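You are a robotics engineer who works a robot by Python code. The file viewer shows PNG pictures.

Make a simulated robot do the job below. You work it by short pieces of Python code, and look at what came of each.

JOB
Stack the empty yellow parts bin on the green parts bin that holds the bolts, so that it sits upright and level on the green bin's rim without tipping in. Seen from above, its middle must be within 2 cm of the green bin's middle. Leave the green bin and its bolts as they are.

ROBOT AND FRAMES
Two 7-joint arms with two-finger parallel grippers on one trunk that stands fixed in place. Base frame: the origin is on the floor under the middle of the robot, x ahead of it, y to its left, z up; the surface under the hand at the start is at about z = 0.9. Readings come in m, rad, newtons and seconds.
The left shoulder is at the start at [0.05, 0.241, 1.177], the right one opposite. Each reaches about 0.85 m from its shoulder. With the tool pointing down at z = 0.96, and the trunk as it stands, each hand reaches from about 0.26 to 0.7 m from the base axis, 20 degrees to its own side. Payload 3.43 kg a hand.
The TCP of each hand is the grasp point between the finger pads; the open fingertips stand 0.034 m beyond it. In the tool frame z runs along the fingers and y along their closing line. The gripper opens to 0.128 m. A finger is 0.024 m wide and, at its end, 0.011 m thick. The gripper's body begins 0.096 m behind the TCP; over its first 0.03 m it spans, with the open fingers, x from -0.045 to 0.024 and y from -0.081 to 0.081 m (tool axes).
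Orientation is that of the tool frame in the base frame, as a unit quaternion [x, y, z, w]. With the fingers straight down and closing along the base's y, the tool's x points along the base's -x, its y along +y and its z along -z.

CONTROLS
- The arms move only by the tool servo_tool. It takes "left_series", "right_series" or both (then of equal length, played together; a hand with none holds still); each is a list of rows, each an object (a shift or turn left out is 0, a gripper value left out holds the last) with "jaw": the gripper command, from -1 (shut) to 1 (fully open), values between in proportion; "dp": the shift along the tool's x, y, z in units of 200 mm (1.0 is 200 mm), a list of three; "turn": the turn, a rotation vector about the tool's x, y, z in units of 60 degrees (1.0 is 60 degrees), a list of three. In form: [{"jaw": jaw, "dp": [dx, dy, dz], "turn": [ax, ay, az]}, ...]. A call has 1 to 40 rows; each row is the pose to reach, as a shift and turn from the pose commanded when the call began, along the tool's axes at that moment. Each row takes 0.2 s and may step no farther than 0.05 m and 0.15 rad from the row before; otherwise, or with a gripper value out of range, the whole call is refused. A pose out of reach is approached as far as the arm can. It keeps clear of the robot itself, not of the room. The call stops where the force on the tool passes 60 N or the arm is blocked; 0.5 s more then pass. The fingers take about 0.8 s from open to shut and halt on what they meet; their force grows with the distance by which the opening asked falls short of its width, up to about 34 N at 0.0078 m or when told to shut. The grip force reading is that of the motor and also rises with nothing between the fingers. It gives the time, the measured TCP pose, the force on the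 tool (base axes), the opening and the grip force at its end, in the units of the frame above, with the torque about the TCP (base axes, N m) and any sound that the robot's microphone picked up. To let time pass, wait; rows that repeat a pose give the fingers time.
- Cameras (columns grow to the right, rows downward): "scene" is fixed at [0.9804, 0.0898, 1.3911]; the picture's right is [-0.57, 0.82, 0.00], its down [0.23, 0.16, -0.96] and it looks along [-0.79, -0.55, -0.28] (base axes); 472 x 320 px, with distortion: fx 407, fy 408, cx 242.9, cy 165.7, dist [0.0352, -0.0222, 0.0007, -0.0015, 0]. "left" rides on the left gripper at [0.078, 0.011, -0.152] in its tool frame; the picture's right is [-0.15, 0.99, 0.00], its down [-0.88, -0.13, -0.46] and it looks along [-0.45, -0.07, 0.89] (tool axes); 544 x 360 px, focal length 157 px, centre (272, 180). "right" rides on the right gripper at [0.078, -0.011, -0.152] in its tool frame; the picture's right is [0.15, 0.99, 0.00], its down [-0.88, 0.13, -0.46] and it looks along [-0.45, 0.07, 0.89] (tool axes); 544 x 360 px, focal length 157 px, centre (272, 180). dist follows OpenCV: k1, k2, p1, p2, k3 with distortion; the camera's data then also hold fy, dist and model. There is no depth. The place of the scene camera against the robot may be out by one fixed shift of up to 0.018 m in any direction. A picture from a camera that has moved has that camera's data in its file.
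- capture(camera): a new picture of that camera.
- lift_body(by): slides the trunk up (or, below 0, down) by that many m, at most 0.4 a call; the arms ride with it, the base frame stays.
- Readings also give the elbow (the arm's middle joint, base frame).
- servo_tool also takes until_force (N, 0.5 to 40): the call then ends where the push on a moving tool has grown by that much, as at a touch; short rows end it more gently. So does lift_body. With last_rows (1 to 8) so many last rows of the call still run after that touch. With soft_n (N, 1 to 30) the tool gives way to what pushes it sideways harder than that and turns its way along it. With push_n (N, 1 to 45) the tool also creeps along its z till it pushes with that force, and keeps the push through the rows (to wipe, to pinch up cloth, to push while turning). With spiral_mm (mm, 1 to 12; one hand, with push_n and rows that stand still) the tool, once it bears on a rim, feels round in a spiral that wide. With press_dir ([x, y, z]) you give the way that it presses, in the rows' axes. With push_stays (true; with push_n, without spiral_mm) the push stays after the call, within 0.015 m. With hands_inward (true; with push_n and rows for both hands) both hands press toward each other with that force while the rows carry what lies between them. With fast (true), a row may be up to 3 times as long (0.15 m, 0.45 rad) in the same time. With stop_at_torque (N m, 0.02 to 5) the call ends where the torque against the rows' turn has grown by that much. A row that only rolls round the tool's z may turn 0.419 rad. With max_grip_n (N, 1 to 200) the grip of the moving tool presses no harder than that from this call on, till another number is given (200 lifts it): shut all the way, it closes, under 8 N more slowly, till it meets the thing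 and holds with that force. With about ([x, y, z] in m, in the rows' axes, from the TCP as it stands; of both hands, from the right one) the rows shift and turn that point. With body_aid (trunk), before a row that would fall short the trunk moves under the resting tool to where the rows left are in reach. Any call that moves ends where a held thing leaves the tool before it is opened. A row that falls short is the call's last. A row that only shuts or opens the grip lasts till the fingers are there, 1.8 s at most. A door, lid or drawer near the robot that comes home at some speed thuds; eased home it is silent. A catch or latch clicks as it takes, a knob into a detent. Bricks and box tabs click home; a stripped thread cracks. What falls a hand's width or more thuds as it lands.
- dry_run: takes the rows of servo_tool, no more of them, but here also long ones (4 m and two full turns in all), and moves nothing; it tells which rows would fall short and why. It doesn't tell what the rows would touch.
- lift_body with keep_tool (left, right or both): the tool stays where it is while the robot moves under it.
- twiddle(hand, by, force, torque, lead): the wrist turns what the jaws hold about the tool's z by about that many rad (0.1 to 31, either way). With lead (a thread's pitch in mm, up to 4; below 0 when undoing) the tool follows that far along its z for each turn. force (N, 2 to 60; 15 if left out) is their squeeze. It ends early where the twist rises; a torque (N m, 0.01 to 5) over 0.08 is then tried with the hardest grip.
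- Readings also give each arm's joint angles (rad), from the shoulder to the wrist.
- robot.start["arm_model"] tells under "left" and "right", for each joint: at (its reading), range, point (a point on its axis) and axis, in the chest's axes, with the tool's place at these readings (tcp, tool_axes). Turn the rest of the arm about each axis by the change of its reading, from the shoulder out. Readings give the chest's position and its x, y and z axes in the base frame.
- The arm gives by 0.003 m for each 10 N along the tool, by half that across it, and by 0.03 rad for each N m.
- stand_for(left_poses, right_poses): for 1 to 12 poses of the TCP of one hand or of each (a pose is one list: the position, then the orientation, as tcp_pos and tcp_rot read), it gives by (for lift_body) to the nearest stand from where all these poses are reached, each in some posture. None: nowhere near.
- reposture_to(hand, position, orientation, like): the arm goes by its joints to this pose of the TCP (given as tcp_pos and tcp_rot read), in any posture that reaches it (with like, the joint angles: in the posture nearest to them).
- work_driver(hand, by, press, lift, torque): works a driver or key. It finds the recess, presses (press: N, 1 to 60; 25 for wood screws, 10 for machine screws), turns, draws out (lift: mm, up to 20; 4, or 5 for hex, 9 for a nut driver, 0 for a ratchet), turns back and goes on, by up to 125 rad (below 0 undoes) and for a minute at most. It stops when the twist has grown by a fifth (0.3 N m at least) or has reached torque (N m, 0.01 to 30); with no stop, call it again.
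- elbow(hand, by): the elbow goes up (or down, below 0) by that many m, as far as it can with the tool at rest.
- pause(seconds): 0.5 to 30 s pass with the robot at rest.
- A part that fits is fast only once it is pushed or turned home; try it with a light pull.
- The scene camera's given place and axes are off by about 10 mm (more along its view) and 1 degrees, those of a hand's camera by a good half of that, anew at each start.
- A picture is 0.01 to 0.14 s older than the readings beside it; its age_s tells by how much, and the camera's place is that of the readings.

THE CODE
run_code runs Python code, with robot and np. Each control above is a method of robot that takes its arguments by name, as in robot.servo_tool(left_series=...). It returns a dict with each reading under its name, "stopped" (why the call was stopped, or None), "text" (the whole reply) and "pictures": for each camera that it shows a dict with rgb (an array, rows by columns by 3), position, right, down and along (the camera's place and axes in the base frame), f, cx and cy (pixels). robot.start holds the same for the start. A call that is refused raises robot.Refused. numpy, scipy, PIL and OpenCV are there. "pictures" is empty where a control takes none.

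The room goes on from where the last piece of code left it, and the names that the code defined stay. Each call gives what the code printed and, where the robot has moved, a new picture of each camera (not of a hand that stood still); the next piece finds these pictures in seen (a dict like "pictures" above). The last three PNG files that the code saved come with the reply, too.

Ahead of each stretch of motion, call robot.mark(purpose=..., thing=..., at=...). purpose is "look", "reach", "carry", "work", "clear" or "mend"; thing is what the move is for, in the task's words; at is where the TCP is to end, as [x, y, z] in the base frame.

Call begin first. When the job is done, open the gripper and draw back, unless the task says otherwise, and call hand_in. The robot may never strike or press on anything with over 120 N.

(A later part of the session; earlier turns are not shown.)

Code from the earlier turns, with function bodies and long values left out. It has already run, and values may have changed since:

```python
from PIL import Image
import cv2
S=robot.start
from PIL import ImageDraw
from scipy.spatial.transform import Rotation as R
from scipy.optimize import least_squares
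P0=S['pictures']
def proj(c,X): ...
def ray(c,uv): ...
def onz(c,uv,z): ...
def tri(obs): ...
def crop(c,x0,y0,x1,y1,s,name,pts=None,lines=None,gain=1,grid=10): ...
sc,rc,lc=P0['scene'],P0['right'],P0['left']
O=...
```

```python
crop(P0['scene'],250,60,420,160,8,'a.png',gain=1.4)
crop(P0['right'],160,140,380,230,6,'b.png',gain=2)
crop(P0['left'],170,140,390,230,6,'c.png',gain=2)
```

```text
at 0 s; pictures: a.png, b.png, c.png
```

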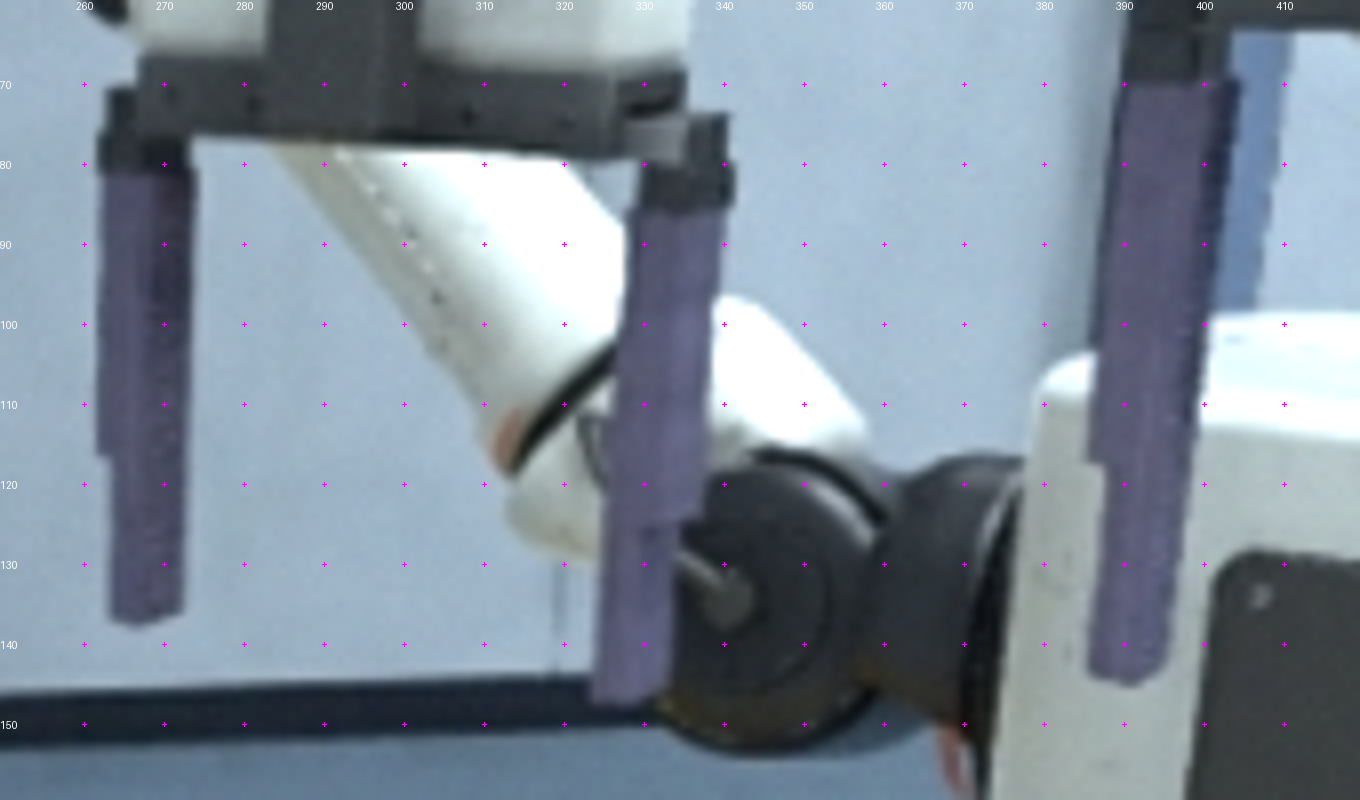

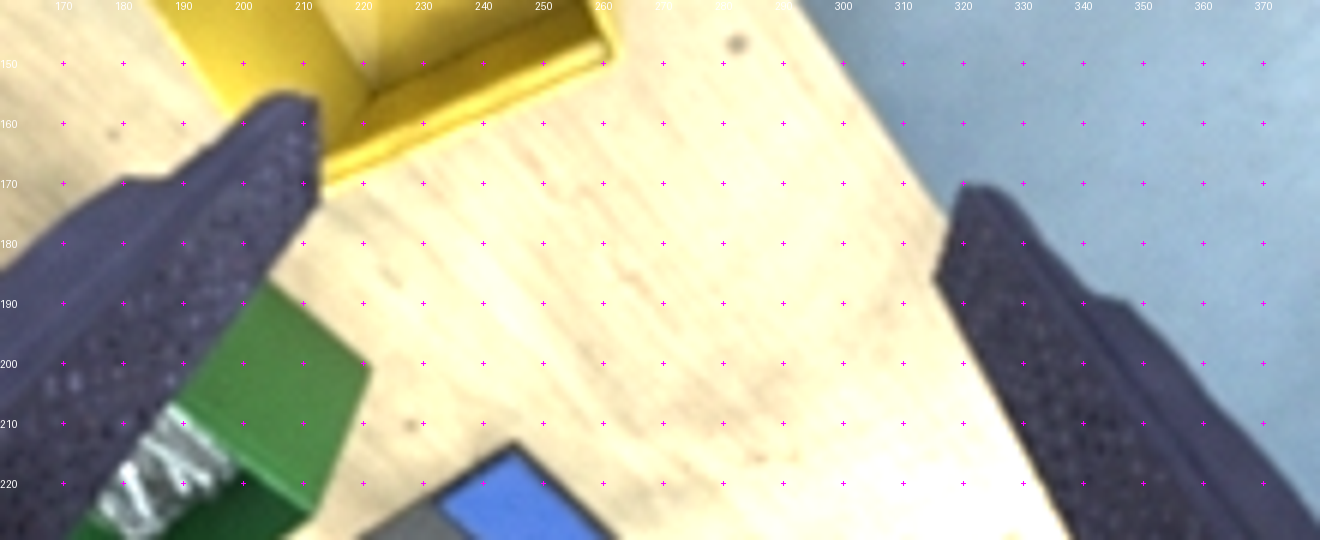

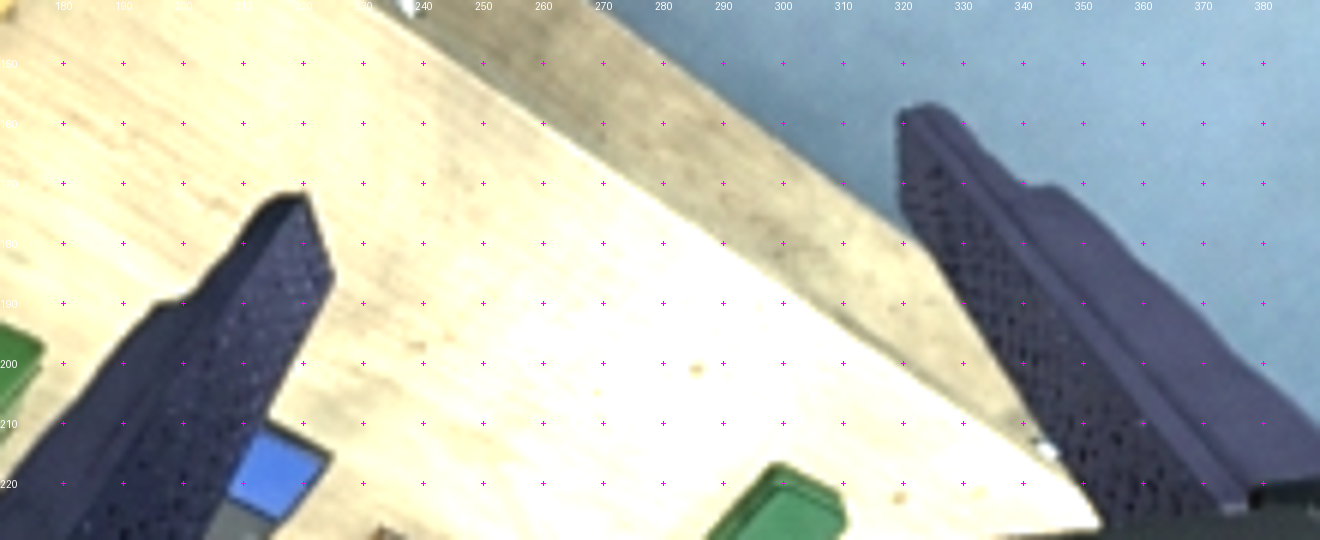

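```python
def tool(S,h): return np.array(S[h+'_tcp_pos']),R.from_quat(S[h+'_tcp_rot']).as_matrix()
def corr(c,d):
    c=dict(c); M=np.stack([c['right'],c['down'],c['along']],1)
    M2=M@R.from_rotvec(d[3:6]).as_matrix()
    c['position']=c['position']+M@d[:3]; c['right'],c['down'],c['along']=M2.T
    if len(d)>6:
        c['f']=c['f']*(1+d[6])
        if 'fy' in c: c['fy']=c['fy']*(1+d[6])
    return c
pr,Rr=tool(S,'right');pl,Rl=tool(S,'left')
fing=[('right',rc,pr+Rr@[.012,-.064,.034],(212.3,155.5)),('right',rc,pr+Rr@[-.012,-.064,.034],(213,173)),
('right',rc,pr+Rr@[.012,.064,.034],(319.7,170)),('right',rc,pr+Rr@[-.012,.064,.034],(315,186)),
('left',lc,pl+Rl@[.012,-.064,.034],(220.7,171.3)),('left',lc,pl+Rl@[-.012,-.064,.034],(225.5,186.5)),
('left',lc,pl+Rl@[.012,.064,.034],(318.7,157.7)),('left',lc,pl+Rl@[-.012,.064,.034],(319.3,174)),
('scene',sc,pr+Rr@[0,-.0695,.034],(267.7,136.7)),('scene',sc,pr+Rr@[0,.0695,.034],(328.2,146.6)),('scene',sc,pl+Rl@[0,-.0695,.034],(390.3,144)),
('left',lc,pr+Rr@[-.012,.075,.034],(131.5,147.5)),('left',lc,pr+Rr@[.012,.075,.034],(123,131.7))]
for n,c,X,uv in fing: print(n,proj(c,X).round(1),uv)
def binpt(pose,dims,a,b,top):
    L,W,H,zt,dl,dw=dims
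    l=L/2-(0 if top else dl); w=W/2-(0 if top else dw)
    c,s=np.cos(pose[2]),np.sin(pose[2])
    return np.array([pose[0]+c*a*l-s*b*w,pose[1]+s*a*l+c*b*w,zt+(H if top else 0)])
# local x points to the open front
M={'Ybr':('Y',-1,-1,1),'Ybl':('Y',-1,1,1),'Yfr':('Y',1,-1,1),'Yfl':('Y',1,1,1),'Ybr0':('Y',-1,-1,0),'Ybl0':('Y',-1,1,0),
'Gbf':('G',-1,-1,1),'Gbn':('G',-1,1,1),'Gff':('G',1,-1,1),'Gbn0':('G',-1,1,0),'Gfn':('G',1,1,1),'Gbf0':('G',-1,-1,0),'Yfr0':('Y',1,-1,0)}
O['Gfn']=[(sc,(25.5,262))];O['Gbf0']=[(lc,(140,179.5))];O['Yfr0']=[(lc,(110,63.5))]
nm={id(sc):'scene',id(rc):'right',id(lc):'left'}
def unpack(x): return dict(scene=x[0:7],right=x[7:14],left=x[14:21]),dict(Y=x[21:24],G=x[24:27]),dict(Y=np.r_[x[27:30],x[33:36]],G=np.r_[x[30:33],x[33:36]]),dict(knot=np.r_[x[36:38],x[33]],tcorner=np.r_[x[38:40],x[33]])
def res(x,verbose=False,sf=.02):
    D,Pz,Dm,F=unpack(x);r=[]
    for k,o in O.items():
        X=binpt(Pz[M[k][0]],Dm[M[k][0]],*M[k][1:]) if k in M else F[k]
        for c,uv in o:
            e=proj(corr(c,D[nm[id(c)]]),X)[0]-uv-.5; r+=list(e/.7)
            if verbose: print(k,nm[id(c)],e.round(1))
    for n,c,X,uv in fing:
        e=proj(corr(c,D[n]),X)[0]-uv-.5; r+=list(e/1.)
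        if verbose: print('f',n,e.round(1))
    r+=list(D['scene']/[.01,.01,.015,.012,.012,.012,sf])
    for n in('left','right'): r+=list(D[n]/[.005,.005,.007,.008,.008,.008,sf])
    return np.array(r)
x0=np.r_[np.zeros(21),.207,-.416,np.radians(213),.5425,-.542,np.radians(-43),.23,.14,.12,.23,.14,.12,.91,0,0,.285,-.239,.48,-.97]
for sf in(1e-4,.02):
    sol=least_squares(res,x0,kwargs=dict(sf=sf));print(sol.cost)
    np.set_printoptions(suppress=True,precision=4,linewidth=150)
    print(*unpack(sol.x),sep='\n')
res(sol.x,True);
```

```text
right [[220.3 152.2]] (212.3, 155.5)
right [[220.4 170.1]] (213, 173)
right [[321.7 166.4]] (319.7, 170)
right [[316.6 182.8]] (315, 186)
left [[220.5 166.5]] (220.7, 171.3)
left [[225.7 182.9]] (225.5, 186.5)
left [[321.3 152.3]] (318.7, 157.7)
left [[321.4 170.1]] (319.3, 174)
scene [[268.1 142.2]] (267.7, 136.7)
scene [[328.3 151.2]] (328.2, 146.6)
scene [[391.3 148.9]] (390.3, 144)
left [[128.6 144.1]] (131.5, 147.5)
left [[118.8 126.8]] (123, 131.7)
18.060434984493856
{'scene': array([-0.0028,  0.0054, -0.0064, -0.0072,  0.0013, -0.0102,  0.    ]), 'right': array([ 0.0043, -0.0043,  0.0085,  0.0051,  0.0049,  0.0035,  0.    ]), 'left': array([ 0.001 , -0.0066, -0.0061, -0.0036, -0.0018, -0.0043, -0.    ])}
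{'Y': array([ 0.2038, -0.4176,  3.7056]), 'G': array([ 0.5452, -0.5451, -0.7278])}
{'Y': array([0.2325, 0.1478, 0.1253, 0.8982, 0.0041, 0.0041]), 'G': array([0.2343, 0.1488, 0.1245, 0.8982, 0.0041, 0.0041])}
{'knot': array([ 0.2832, -0.2356,  0.8982]), 'tcorner': array([ 0.4832, -0.9808,  0.8982])}
17.434504726508038
{'scene': array([-0.0021,  0.0045, -0.0119, -0.008 ,  0.0008, -0.0099,  0.0085]), 'right': array([ 0.0043, -0.0042,  0.0086,  0.0055,  0.0049,  0.004 ,  0.0001]), 'left': array([ 0.0005, -0.0064, -0.0048, -0.0029,  0.0005, -0.0042, -0.0073])}
{'Y': array([ 0.2035, -0.4176,  3.7055]), 'G': array([ 0.5447, -0.545 , -0.7287])}
{'Y': array([0.2321, 0.1477, 0.1249, 0.8987, 0.004 , 0.004 ]), 'G': array([0.2343, 0.1488, 0.1243, 0.8987, 0.004 , 0.004 ])}
{'knot': array([ 0.2828, -0.2357,  0.8987]), 'tcorner': array([ 0.482 , -0.9796,  0.8987])}
Ybr scene [-0.2 -0.3]
Ybr right [0.9 0. ]
Ybr left [-0.3  0.2]
Ybl scene [0.2 0.4]
Ybl left [-0.5  0.1]
Yfr scene [-0.6 -0.1]
Yfr right [-0.2 -0.3]
Yfr left [ 0.5 -0.7]
Yfl scene [0.6 0.1]
Yfl right [ 0.3 -0.1]
Yfl left [0.1 1. ]
Ybr0 scene [-0.7  0. ]
Ybr0 left [0.4 0.1]
Ybl0 scene [0.5 0.1]
Ybl0 left [-1.   0.7]
Gbf scene [0.1 0.3]
Gbf left [-0.5 -0.2]
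Gbn scene [-0.  -0.3]
Gbn left [-0.5 -0.5]
Gbn right [ 0.  -0.1]
Gff scene [0.2 0.1]
Gff left [0.2 0.2]
Gbn0 scene [-0.6  0.4]
Gbn0 left [ 0.4 -0.4]
Gbn0 right [0.4 0.2]
knot scene [ 0.1 -0.4]
knot left [-0.1  0.2]
knot right [0.1 0.1]
tcorner scene [ 0.1 -0.1]
tcorner left [0.3 0.1]
tcorner right [-0.2  0. ]
Gfn scene [-0.1  0.1]
Gbf0 left [ 0.4 -0.3]
Yfr0 left [-0.1 -0.2]
f right [ 0.5 -0.4]
f right [0.2 0.7]
f right [-0.6 -0.5]
f right [-1.1  0.4]
f left [ 0.4 -0.7]
f left [ 0.6 -0.3]
f left [ 0.2 -0.2]
f left [-0.3  0.4]
f scene [ 0.7 -0. ]
f scene [-0.  -0.5]
f scene [ 0.3 -0. ]
f left [0.3 0.4]
f left [-0.6 -0.4]
at 0 s; pictures: none, as the robot has not moved
```

```python
sol=least_squares(res,x0,kwargs=dict(sf=1e-4)); D,Pz,Dm,F=unpack(sol.x)
Rdown=R.from_quat([0,1,0,0])
def Rz(a): return R.from_rotvec([0,0,a])
aY=Pz['Y'][2]-np.pi; aG=Pz['G'][2]+np.pi/2
def uv_(a): return np.array([np.cos(a),np.sin(a),0]),np.array([-np.sin(a),np.cos(a),0])
uY,vY=uv_(aY);uG,vG=uv_(aG)
pg=np.r_[Pz['Y'][:2],1.0]+.072*vY+.008*uY; Rg=Rz(aY)*Rdown
pp=np.r_[Pz['G'][:2],1.125]+.072*vG+.008*uG; Rp=Rz(aG)*Rdown
print(pg,pp,np.degrees([aY,aG]))
pose=lambda p,r:list(map(float,np.r_[p,r.as_quat()]))
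up=np.array([0,0,1.])
for n,L in dict(g=[pose(pg,Rg)],gup=[pose(pg+.09*up,Rg)],p=[pose(pp,Rp)],pup=[pose(pp+.08*up,Rp)],all=[pose(pg,Rg),pose(pg+.09*up,Rg),pose(pp,Rp),pose(pp+.08*up,Rp)]).items():
    print(n,robot.stand_for(right_poses=L)['text'])
def rows(p0,R0,poses):
    out=[]
    for q in poses:
        d={'dp':list(map(float,R0.inv().apply(q[0]-p0)/.2)),'turn':list(map(float,(R0.inv()*q[1]).as_rotvec()/np.radians(60)))}
        if len(q)>2 and q[2] is not None: d['jaw']=float(q[2])
        out.append(d)
    return out
p0=np.array(S['right_tcp_pos']);R0=R.from_quat(S['right_tcp_rot'])
print(robot.dry_run(right_series=rows(p0,R0,[(pg+.09*up,Rg,-.2),(pg,Rg),(pg+.08*up,Rg,-1),((pg+pp)/2+.1*up,Rp),(pp+.03*up,Rp),(pp,Rp),(pp+.08*up,Rp)]))['text'])
```

```text
[ 0.172  -0.3525  1.    ] [ 0.4968 -0.4912  1.125 ] [32.3181 48.3018]
g by: -0.1
gup by: -0.1
p by: 0.0
pup by: 0.0
all by: None
right hand would fall short: row 1, 2, 3, 4, 5, 6, 7 (row 1: joint 4 at its end (1 is at the shoulder); short by 0.007 m and 0.017 rad; another posture of the arm reaches the last pose; with body_aid the robot looks for a place from which the rows are in reach)
at 0 s; pictures: scene
```

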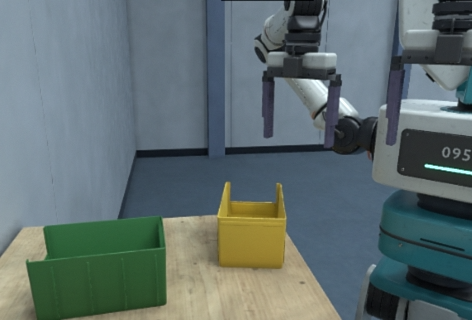

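```python
for dz in(.1,.12,.14,.16):
    L=[(pg+(dz+.07)*up,Rg,-.2),(pg+dz*up,Rg),(pg+max(dz,.165)*up,Rg,-1),((pg+pp)/2+.1*up,Rp),(pp+.04*up,Rp),(pp-.005*up,Rp),(pp+.07*up,Rp)]
    print(dz,robot.dry_run(right_series=rows(p0,R0,L))['text'])
AM=S['arm_model']['right']
def fk(q):
    T=np.eye(4);pts=[]
    for i in range(7):
        p=np.array(AM['point'][i]);a=np.array(AM['axis'][i])
        pts.append((T@np.r_[p,1])[:3])
        Ti=np.eye(4);Ti[:3,:3]=R.from_rotvec(a/np.linalg.norm(a)*(q[i]-AM['at'][i])).as_matrix();Ti[:3,3]=p-Ti[:3,:3]@p
        T=T@Ti
    return (T@np.r_[AM['tcp'],1])[:3],T[:3,:3]@np.array(AM['tool_axes']).T,np.array(pts)
for q4 in(.035,.5,1,2,2.3,2.4,2.513):
    q=np.array(AM['at']);q[3]=q4;pts=fk(q)[2];print(q4,np.linalg.norm(pts[5]-pts[1]))
sh=np.array([.05,-.241,1.177])
for n,p in dict(g=pg,g1=pg+.1*up,g15=pg+.15*up,p=pp,pu=pp+.07*up).items(): print(n,np.linalg.norm(p+.236*up-sh))
```

```text
0.1 right hand would fall short: row 4, 5, 6, 7 (row 4: joint 6, 7 at its end (1 is at the shoulder); short by 0.137 m and 0.209 rad; another posture of the arm reaches the last pose; with body_aid the robot looks for a place from which the rows are in reach)
0.12 right hand would fall short: row 4, 5, 6, 7 (row 4: joint 6, 7 at its end (1 is at the shoulder); short by 0.14 m and 0.227 rad; another posture of the arm reaches the last pose; with body_aid the robot looks for a place from which the rows are in reach)
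0.14 right hand would fall short: row 4, 5, 6, 7 (row 4: joint 6, 7 at its end (1 is at the shoulder); short by 0.14 m and 0.227 rad; another posture of the arm reaches the last pose; with body_aid the robot looks for a place from which the rows are in reach)
0.16 right hand would fall short: row 1, 4, 5, 6, 7 (row 1: joint 6, 7 at its end (1 is at the shoulder); short by 0.006 m and 0.035 rad; another posture of the arm reaches the last pose; with body_aid the robot looks for a place from which the rows are in reach)
0.035 0.6107016858667642
0.5 0.6010180362841294
1 0.5545825179359282
2 0.3633489657977063
2.3 0.28582560467890483
2.4 0.25847439711135395
2.513 0.22680034355561562
g 0.17553726721828058
g1 0.22937596252105855
g15 0.266483268109767
p 0.5441416152473051
pu 0.5716205887159298
at 0 s; pictures: scene
```

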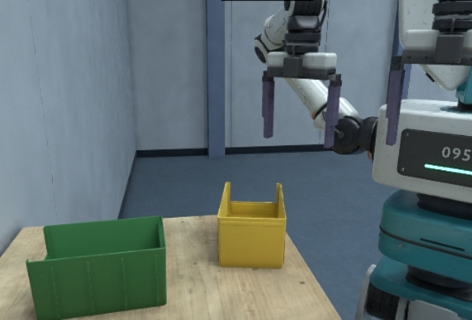

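```python
Rg2=Rz(aY-np.pi)*Rdown;Rp2=Rz(aG-np.pi)*Rdown
for dz in(.11,.13,.15):
    pre=pg+(dz+.07)*up
    L=[(p0+(pre-p0)*t,Rz((aY-np.pi)*t)*Rdown,-.2) for t in(.33,.66,1)]+[(pg+dz*up,Rg2),(pg+max(dz,.165)*up,Rg2,-1),((pg+pp)/2+.1*up,Rp2),(pp+.04*up,Rp2),(pp-.005*up,Rp2),(pp+.07*up,Rp2),(pp+.1*up,Rp2)]
    print(dz,robot.dry_run(right_series=rows(p0,R0,L))['text'])
lo,hi=np.array(AM['range']).T
def ik(p,r,q0,cz=1.177,w=.02):
    def f(q):
        a,b,_=fk(q);return np.r_[(a+[0,0,cz]-p)*10,R.from_matrix(b@r.as_matrix().T).as_rotvec()*3,w*(q-q0)]
    s=least_squares(f,np.clip(q0,lo+1e-3,hi-1e-3),bounds=(lo,hi));return s.x,np.linalg.norm(s.fun[:6])
for flip in(0,1):
    q=np.array(AM['at']);dz=.13;pre=pg+(dz+.07)*up
    a0=aY-flip*np.pi;a1=aG-flip*np.pi
    L=[(p0+(pre-p0)*t,Rz(a0*t)*Rdown) for t in(.33,.66,1)]+[(pg+dz*up,Rz(a0)*Rdown)]+[(pg+.165*up+(pp-pg-.125*up)*t,Rz(a0+(a1-a0)*t)*Rdown) for t in np.linspace(0,1,6)]+[(pp,Rz(a1)*Rdown),(pp+.08*up,Rz(a1)*Rdown)]
    for p,r in L:
        q,e=ik(p,r,q);print(flip,p.round(3),q.round(2),round(e,4),(fk(q)[2][3]+[0,0,1.177]).round(3))
```

```text
0.11 every row is in reach
0.13 every row is in reach
0.15 every row is in reach
0 [ 0.218 -0.307  1.217] [ 0.28  2.1   0.58  2.13 -0.61  1.9  -2.51] 0.0001 [ 0.02  -0.503  1.341]
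0 [ 0.196 -0.329  1.209] [ 0.41  1.97  0.52  2.18 -0.63  2.01 -2.65] 0.0001 [ 0.014 -0.523  1.303]
0 [ 0.172 -0.353  1.2  ] [ 0.78  2.05  0.14  2.22 -0.63  2.01 -3.  ] 0.0005 [-0.038 -0.515  1.295]
0 [ 0.172 -0.353  1.13 ] [ 1.04  2.01 -0.24  2.43 -0.76  1.89 -3.  ] 0.0003 [-0.051 -0.523  1.259]
0 [ 0.172 -0.353  1.165] [ 0.91  2.03 -0.04  2.33 -0.68  1.95 -3.  ] 0.0001 [-0.045 -0.52   1.277]
0 [ 0.237 -0.38   1.165] [ 0.46  1.83  0.29  2.18 -0.9   2.01 -3.  ] 0.1064 [ 0.03 -0.54  1.26]
0 [ 0.302 -0.408  1.165] [-0.28  1.8   0.94  2.06 -1.06  2.01 -3.  ] 0.4284 [ 0.085 -0.54   1.255]
0 [ 0.367 -0.436  1.165] [-0.79  1.86  1.4   1.94 -1.21  2.01 -3.  ] 0.8227 [ 0.129 -0.533  1.249]
0 [ 0.432 -0.463  1.165] [-1.05  1.95  1.61  1.82 -1.35  2.01 -3.  ] 1.2662 [ 0.164 -0.522  1.243]
0 [ 0.497 -0.491  1.165] [-1.15  2.04  1.68  1.71 -1.46  2.01 -3.  ] 1.7476 [ 0.192 -0.509  1.243]
0 [ 0.497 -0.491  1.125] [-1.15  2.01  1.57  1.76 -1.5   1.92 -3.  ] 1.7106 [ 0.187 -0.513  1.238]
0 [ 0.497 -0.491  1.205] [-1.06  2.05  1.65  1.67 -1.42  2.01 -3.  ] 1.8106 [ 0.19  -0.507  1.257]
1 [ 0.218 -0.307  1.217] [ 0.48  2.4   0.23  2.13 -0.51  1.72 -1.76] 0.0001 [-0.04  -0.448  1.391]
1 [ 0.196 -0.329  1.209] [ 0.64  2.57 -0.02  2.18 -0.47  1.67 -1.13] 0.0001 [-0.09  -0.41   1.397]
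1 [ 0.172 -0.353  1.2  ] [ 0.77  2.57 -0.14  2.22 -0.51  1.71 -0.33] 0.0001 [-0.116 -0.412  1.376]
1 [ 0.172 -0.353  1.13 ] [ 0.82  2.52 -0.3   2.43 -0.63  1.54 -0.28] 0.0001 [-0.12  -0.426  1.361]
1 [ 0.172 -0.353  1.165] [ 0.8   2.55 -0.22  2.33 -0.57  1.63 -0.31] 0.0 [-0.12  -0.418  1.368]
1 [ 0.237 -0.38   1.165] [ 0.55  2.46 -0.17  2.16 -0.67  1.55 -0.38] 0.0001 [-0.058 -0.44   1.39 ]
1 [ 0.302 -0.408  1.165] [ 0.29  2.41 -0.09  1.95 -0.73  1.52 -0.49] 0.0001 [ 0.004 -0.45   1.402]
1 [ 0.367 -0.436  1.165] [ 0.01  2.4   0.01  1.69 -0.74  1.5  -0.64] 0.0001 [ 0.067 -0.45   1.406]
1 [ 0.432 -0.463  1.165] [-0.27  2.43  0.12  1.38 -0.72  1.52 -0.82] 0.0002 [ 0.132 -0.441  1.4  ]
1 [ 0.497 -0.491  1.165] [-0.58  2.5   0.23  0.97 -0.65  1.6  -1.03] 0.0003 [ 0.205 -0.422  1.376]
1 [ 0.497 -0.491  1.125] [-0.59  2.46  0.21  1.08 -0.68  1.49 -1.  ] 0.0001 [ 0.202 -0.432  1.369]
1 [ 0.497 -0.491  1.205] [-0.6   2.55  0.25  0.81 -0.63  1.72 -1.08] 0.0002 [ 0.214 -0.41   1.38 ]
at 0 s; pictures: scene
```

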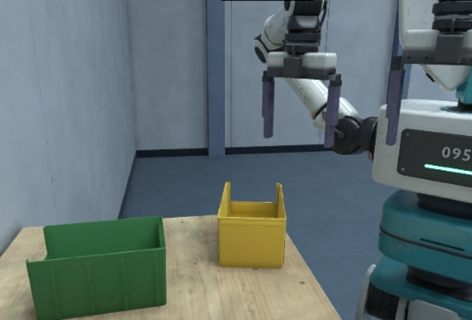

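```python
def ease(n,k=3):
    v=np.minimum(1,np.minimum(np.arange(1,n+1),np.arange(n,0,-1))/(k+0.));return np.cumsum(v)/v.sum()
jaw=lambda w:2*w/.128-1
pre=pg+.155*up
L=[(p0+(pre-p0)*t,Rz((aY-np.pi)*t)*Rdown,jaw(.128+(.05-.128)*t)) for t in ease(20)]
rw=rows(p0,R0,L)
t=robot.dry_run(right_series=rw)['text'];print(t)
if t.startswith('every'):
    robot.mark(purpose='reach',thing='yellow parts bin',at=list(map(float,pg)))
    r1=robot.servo_tool(right_series=rw);print(r1['text'])
```

```text
every row is in reach
time_s: 4.5
left_tcp_pos: [0.3049, -0.0102, 1.2629]
left_tcp_rot: [0.0, 1.0, -0.001, 0.0]
left_ft_force: [0.5, -0.1, 0.1]
left_moment: [0.01, 0.0, -0.02]
left_opening: 0.1281
left_finger_force: 0.0
left_joint angles: [2.365, 0.159, -1.428, 1.456, -0.789, 1.864, -1.662]
left_elbow: [0.2642, 0.2703, 1.3988]
right_tcp_pos: [0.1726, -0.3525, 1.1546]
right_tcp_rot: [0.961, 0.276, 0.001, -0.002]
right_ft_force: [0.4, 0.7, -0.1]
right_moment: [-0.02, -0.02, -0.01]
right_opening: 0.0498
right_finger_force: 0.1
right_joint angles: [0.859, 2.361, -0.188, 2.354, -0.639, 1.709, -0.141]
right_elbow: [-0.1041, -0.463, 1.3319]
right joints allow a turn about the tool's z of: [3.316, -3.142]
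trunk travel left (down, up): [-0.348, 0.053]
chest position: [0.0002, 0.0, 1.1765]
chest axes: [[1.0, 0.0, 0.0001], [0.0, 1.0, -0.0001], [-0.0001, 0.0001, 1.0]]
at 4 s; pictures: scene, right
```

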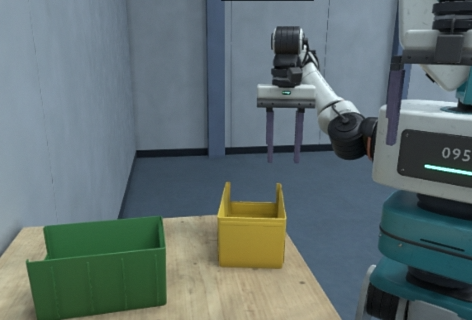

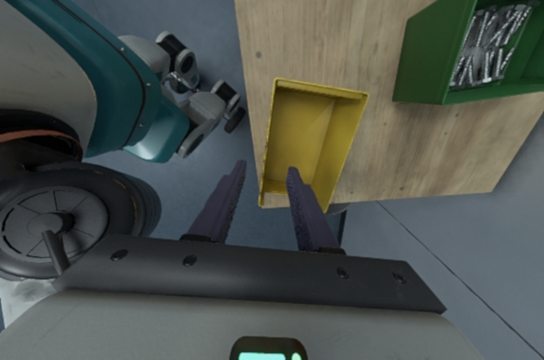

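```python
P1=dict(seen);rc1=P1['right'];sc1=P1['scene']
def wire(c,pose,dims):
    C=[(-1,-1),(1,-1),(1,1),(-1,1),(-1,-1)];Ls=[]
    for t in(0,1): Ls.append(proj(c,[binpt(pose,dims,a,b,t) for a,b in C])-.5)
    for a,b in C[:4]: Ls.append(proj(c,[binpt(pose,dims,a,b,t) for t in(0,1)])-.5)
    return Ls
c=corr(rc1,D['right'])
crop(rc1,240,65,385,220,7,'a.png',lines=wire(c,Pz['Y'],Dm['Y']),gain=1.4)
crop(rc1,380,0,544,120,8,'b.png',lines=wire(c,Pz['G'],Dm['G']),gain=1.8)
c=corr(sc1,D['scene']);p,Rm=tool(r1,'right')
crop(sc1,200,120,330,280,7,'c.png',lines=wire(c,Pz['Y'],Dm['Y']),pts=proj(c,[p+Rm@[0,s*.0305,.034] for s in(-1,1)])-.5)
```

```text
at 4 s; pictures: a.png, b.png, c.png
```

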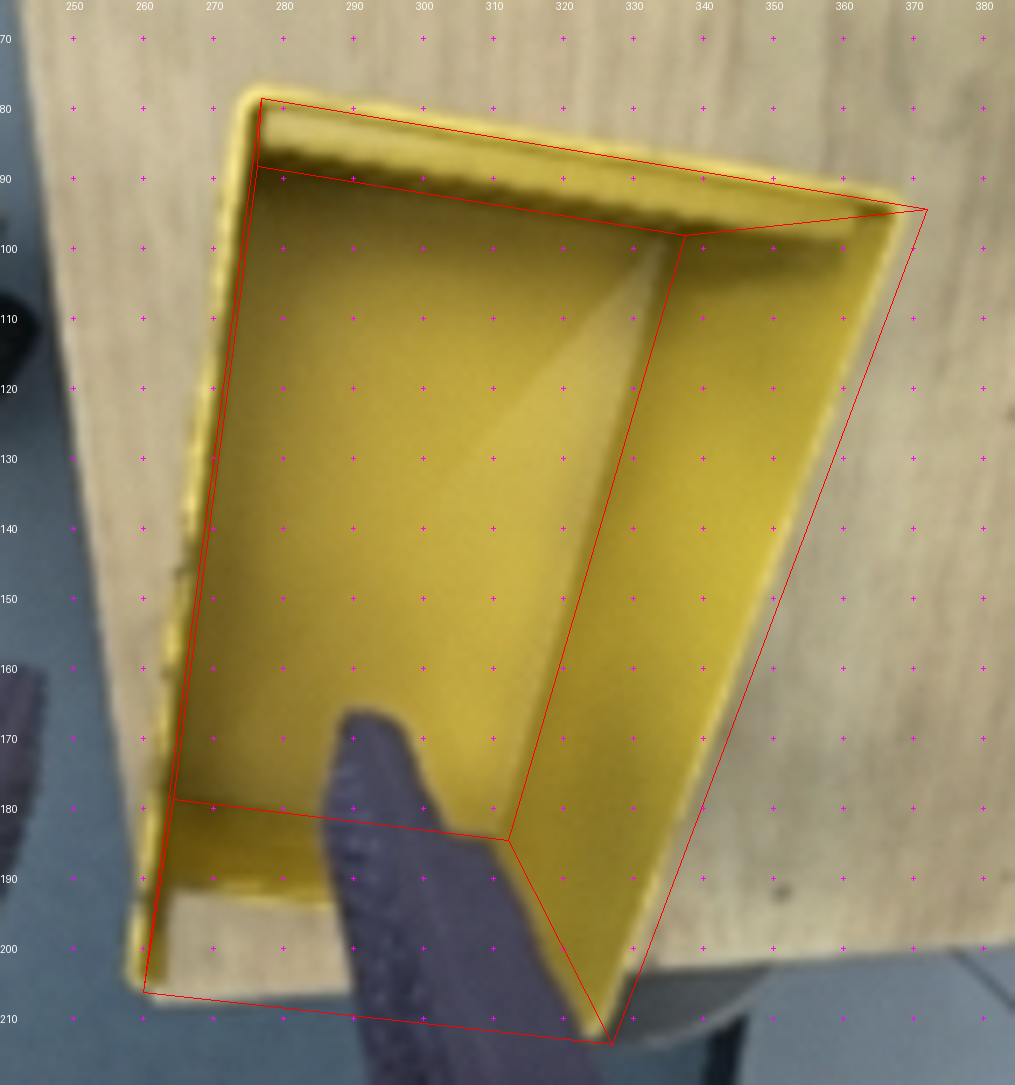

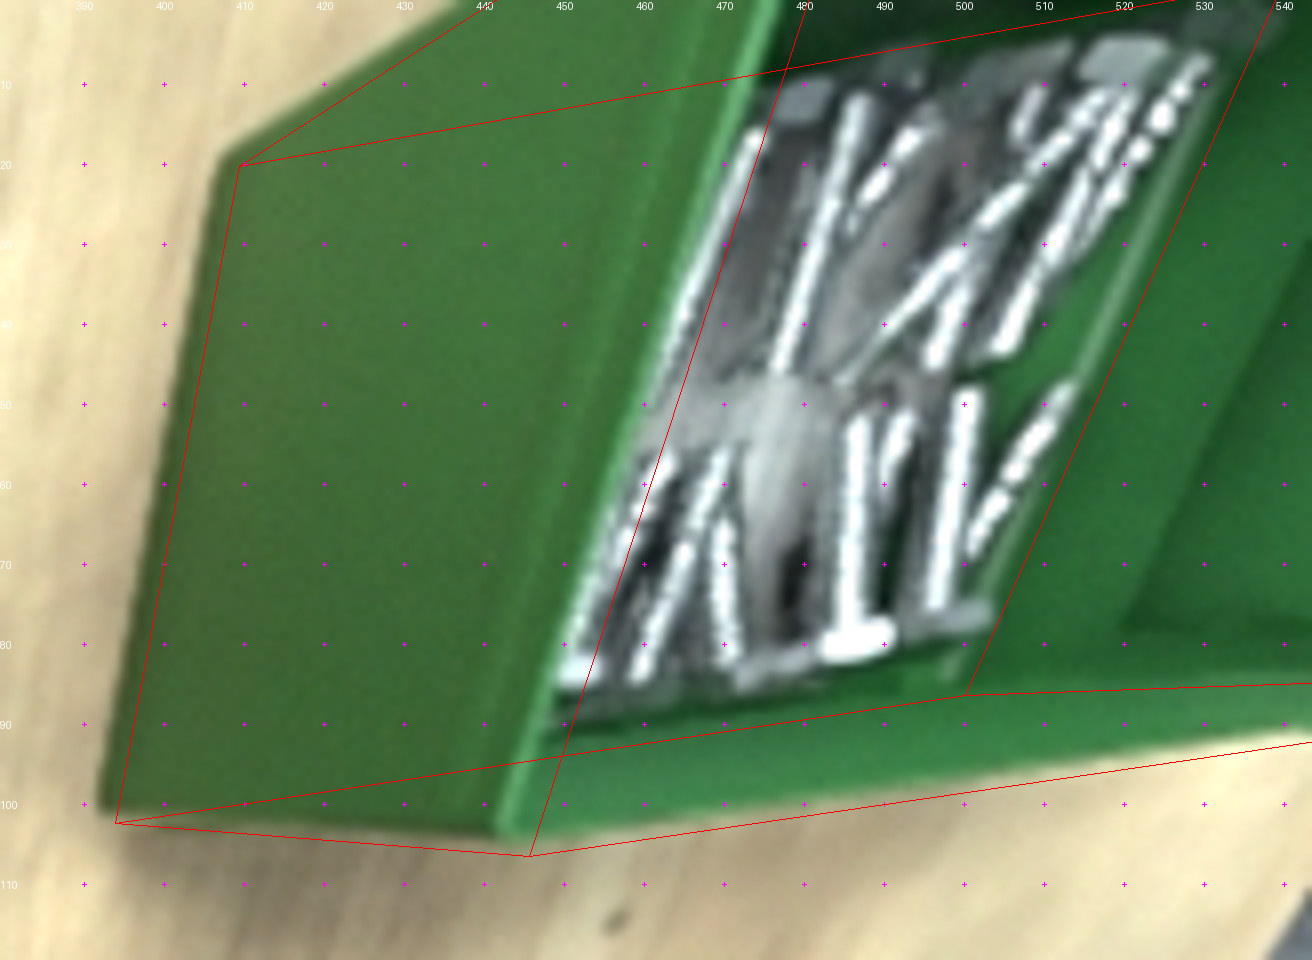

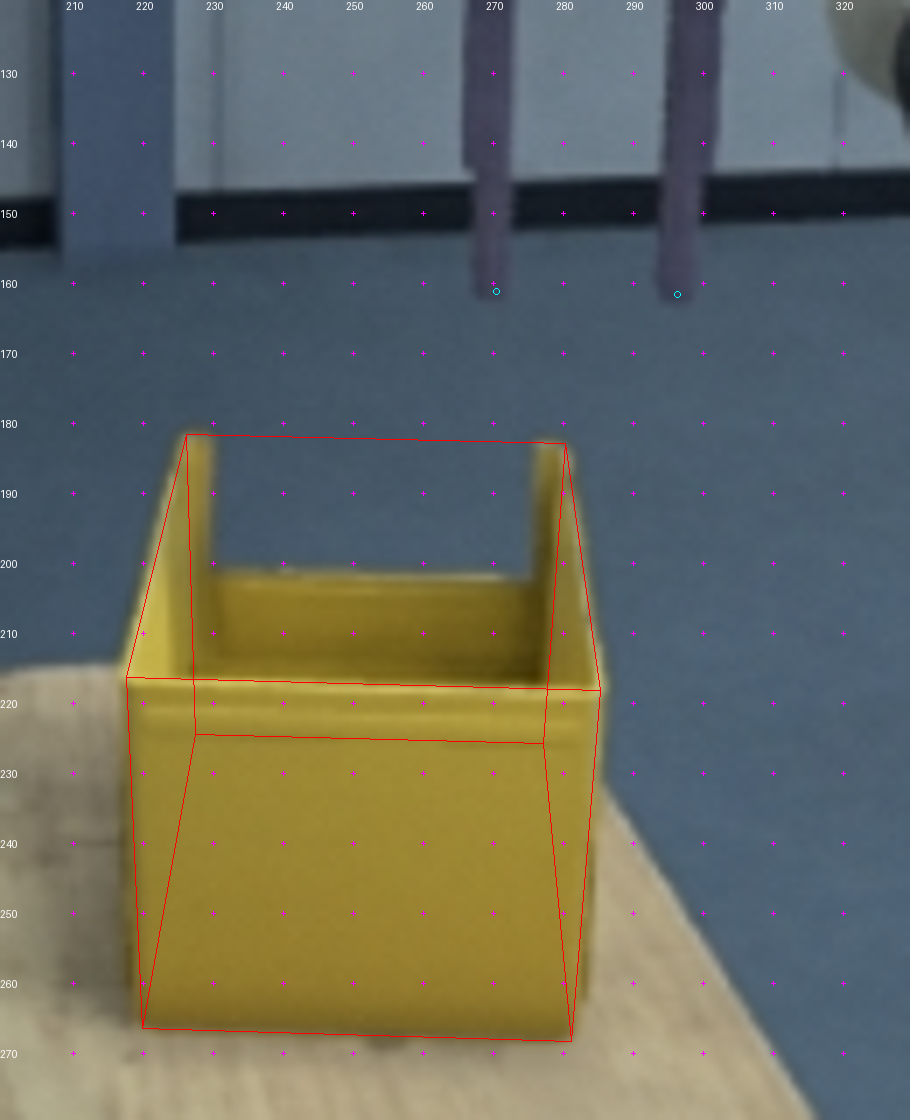

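```python
nm[id(rc1)]='right';nm[id(sc1)]='scene'
for k,uv in dict(Ybr=(273.7,76),Ybl=(369.7,91.7),Yfr=(257.3,205.5),Yfl=(325.5,213.3),Gbf=(441,104.7),Gbf0=(391.5,101),Gbn0=(406.7,18.7),knot=(258.3,54.5),tcorner=(492.3,191.5)).items():
    if k not in('knot','tcorner'): O[k].append((rc1,uv))
p,Rm=tool(r1,'right')
fing+=[('scene',sc1,p+Rm@[0,.0305,.034],(269.7,162)),('scene',sc1,p+Rm@[0,-.0305,.034],(296,162.5)),('right',rc1,p+Rm@[.012,.025,.034],(288.5,165.5)),('right',rc1,p+Rm@[-.012,.025,.034],(285.3,182))]
sol=least_squares(res,sol.x,kwargs=dict(sf=1e-4)); D,Pz,Dm,F=unpack(sol.x);print(sol.cost,*unpack(sol.x),sep='\n');res(sol.x,True)
aY=Pz['Y'][2]-np.pi; aG=Pz['G'][2]+np.pi/2;uY,vY=uv_(aY);uG,vG=uv_(aG)
print(np.degrees([aY,aG]),(p-np.r_[Pz['Y'][:2],0])@uY,(p-np.r_[Pz['Y'][:2],0])@vY)
print(np.sqrt(np.diag(np.linalg.inv(sol.jac.T@sol.jac)))[21:])
```

```text
26.537674205686077
{'scene': array([-0.003 ,  0.0072,  0.0017, -0.0045,  0.0048, -0.0127,  0.    ]), 'right': array([ 0.004 , -0.0041,  0.0083,  0.0035,  0.0109,  0.0069,  0.    ]), 'left': array([ 0.0005, -0.0061, -0.0062, -0.0017,  0.0002, -0.0038,  0.    ])}
{'Y': array([ 0.204 , -0.4134,  3.7063]), 'G': array([ 0.5417, -0.5396, -0.7298])}
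{'Y': array([0.2312, 0.1466, 0.1243, 0.9021, 0.0043, 0.0042]), 'G': array([0.2318, 0.1474, 0.1221, 0.9021, 0.0043, 0.0042])}
{'knot': array([ 0.2826, -0.2333,  0.9021]), 'tcorner': array([ 0.4795, -0.9672,  0.9021])}
Ybr scene [ 0.2 -0.4]
Ybr right [1.5 0.4]
Ybr left [-0.1  0.4]
Ybr right [0.3 0.3]
Ybl scene [0.4 0.2]
Ybl left [-0.4  0.4]
Ybl right [-0.1  0.5]
Yfr scene [-0.8 -0.1]
Yfr right [ 0.1 -0.4]
Yfr left [ 0.5 -0.8]
Yfr right [0.8 0.1]
Yfl scene [0.5 0. ]
Yfl right [ 0.  -0.1]
Yfl left [-0.1  1. ]
Yfl right [-0.2 -0.6]
Ybr0 scene [-0.7  0.3]
Ybr0 left [0.5 0.2]
Ybl0 scene [0.5 0.3]
Ybl0 left [-1.   0.7]
Gbf scene [0.3 0.6]
Gbf left [-0.3 -0.4]
Gbf right [0.6 0.1]
Gbn scene [ 0.3 -0.1]
Gbn left [-0.4 -0.6]
Gbn right [ 0.5 -0.4]
Gff scene [ 0.3 -0.1]
Gff left [0.1 0.1]
Gbn0 scene [-0.8  0.3]
Gbn0 left [ 0.2 -0.3]
Gbn0 right [0.4 0.2]
Gbn0 right [0.  0.1]
knot scene [ 0.2 -0.2]
knot left [-0.1  0.2]
knot right [-0.   0.1]
tcorner scene [ 0.4 -0.2]
tcorner left [0.3 0.1]
tcorner right [-0.4  0.5]
Gfn scene [-0.2 -0. ]
Gbf0 left [ 0.3 -0.2]
Gbf0 right [-0.1  0.1]
Yfr0 left [-0.  -0.2]
f right [-0.3 -0.6]
f right [-0.6  0.4]
f right [-1.5 -1. ]
f right [-2.  -0.1]
f left [ 0.4 -0.7]
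f left [ 0.6 -0.3]
f left [ 0.2 -0.3]
f left [-0.3  0.4]
f scene [-0.3  0.1]
f scene [-0.5 -0.3]
f scene [0.7 0. ]
f left [0.1 0.4]
f left [-0.7 -0.4]
f scene [-0.4 -0.5]
f scene [-0.6 -0.5]
f right [ 0.4 -0.4]
f right [-0.   0.5]
[32.3546 48.1884] 0.006072169111016398 0.06824574202105303
[0.0006 0.0007 0.0044 0.0016 0.0021 0.0064 0.0011 0.001  0.0011 0.0017 0.0014 0.0011 0.0019 0.0008 0.0007 0.0014 0.0012 0.0025 0.0041]
at 4 s; pictures: none, as the robot has not moved
```

```python
pg=np.r_[Pz['Y'][:2],1.002]+.071*vY+.007*uY
Rg=R.from_rotvec(-np.radians(1.0)*uY)*Rz(aY-np.pi)*Rdown
robot.mark(purpose='reach',thing='yellow parts bin',at=list(map(float,pg)))
r2=robot.lift_body(by=-.125)
def brief(r): print({k:r[k] for k in r if k in('stopped','time_s','right_tcp_pos','right_tcp_rot','right_ft_force','right_moment','right_opening','right_finger_force','right_joint angles','chest position') or 'sound' in k})
brief(r2)
def cur(r): return np.array(r['right_tcp_pos']),R.from_quat(r['right_tcp_rot'])
def slerp(a,b,t): return a*R.from_rotvec((a.inv()*b).as_rotvec()*t)
p,Rc=cur(r2)
if r2['stopped'] is None and np.linalg.norm(p-pg)<.04:
    L=[(p+(pg-p)*t,slerp(Rc,Rg,t),jaw(w)) for t,w in((.4,.042),(.8,.034),(1,.026))]+[(pg,Rg,-1)]
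    r3=robot.servo_tool(right_series=rows(p,Rc,L));print(r3['text'])
```

```text
{'stopped': None, 'time_s': 6.6, 'right_tcp_pos': [0.1719, -0.3527, 1.0292], 'right_tcp_rot': [0.961, 0.277, 0.0, -0.001], 'right_ft_force': [-0.1, 1.2, -0.1], 'right_moment': [-0.02, -0.01, 0.02], 'right_opening': 0.0498, 'right_finger_force': 0.1, 'right_joint angles': [0.859, 2.36, -0.192, 2.358, -0.642, 1.705, -0.141], 'chest position': [-0.0005, 0.0001, 1.0521]}
time_s: 8.3
left_tcp_pos: [0.305, -0.0092, 1.139]
left_tcp_rot: [0.0, 1.0, -0.001, 0.0]
left_ft_force: [0.7, 0.5, 0.3]
left_moment: [0.0, 0.01, -0.02]
left_opening: 0.1281
left_finger_force: 0.1
left_joint angles: [2.363, 0.161, -1.429, 1.459, -0.789, 1.861, -1.662]
left_elbow: [0.2637, 0.2689, 1.2755]
right_tcp_pos: [0.1729, -0.3507, 1.0021]
right_tcp_rot: [0.959, 0.283, 0.004, 0.011]
right_ft_force: [0.1, 0.1, 0.3]
right_moment: [-0.24, -0.2, 0.15]
right_opening: 0.003
right_finger_force: 34.0
right_joint angles: [0.901, 2.318, -0.244, 2.45, -0.709, 1.658, -0.094]
right_elbow: [-0.0987, -0.4717, 1.1967]
right joints allow a turn about the tool's z of: [3.142, -3.316]
trunk travel left (down, up): [-0.223, 0.178]
chest position: [-0.0004, 0.0002, 1.0519]
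chest axes: [[1.0, 0.0, -0.0001], [0.0, 1.0, -0.0001], [0.0001, 0.0001, 1.0]]
at 8 s; pictures: scene, right, left
```

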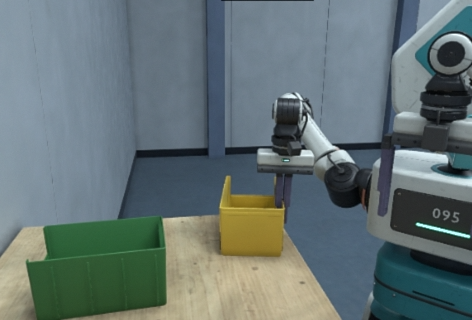

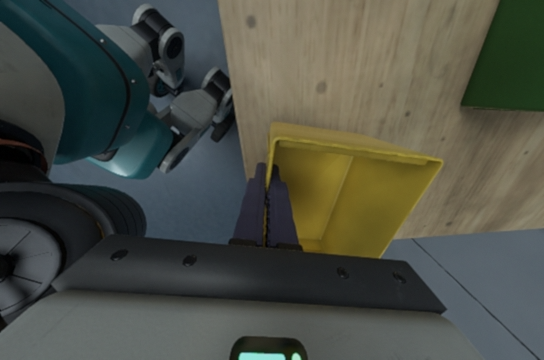

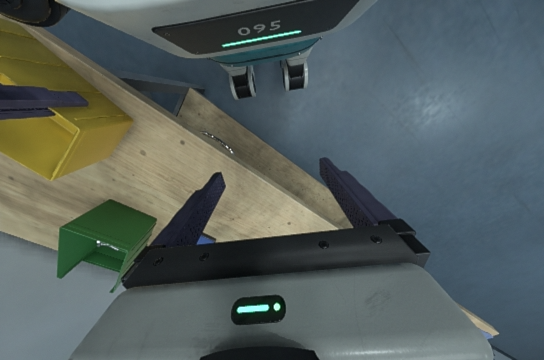

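```python
P3=dict(seen);rc3,sc3,lc3=P3['right'],P3['scene'],P3['left']
print({k:v['age_s'] for k,v in P3.items()}, r3['pictures'].keys())
crop(rc3,230,90,470,270,5,'a.png',lines=wire(corr(rc3,D['right']),Pz['Y'],Dm['Y']),gain=1.5)
crop(sc3,200,140,320,280,8,'b.png',lines=wire(corr(sc3,D['scene']),Pz['Y'],Dm['Y']),gain=1.3)
crop(lc3,0,0,180,200,6,'c.png',lines=wire(corr(lc3,D['left']),Pz['Y'],Dm['Y']),gain=1.5)
```

```text
{'scene': 0.126, 'right': 0.121, 'left': 0.101} dict_keys([])
at 8 s; pictures: a.png, b.png, c.png
```

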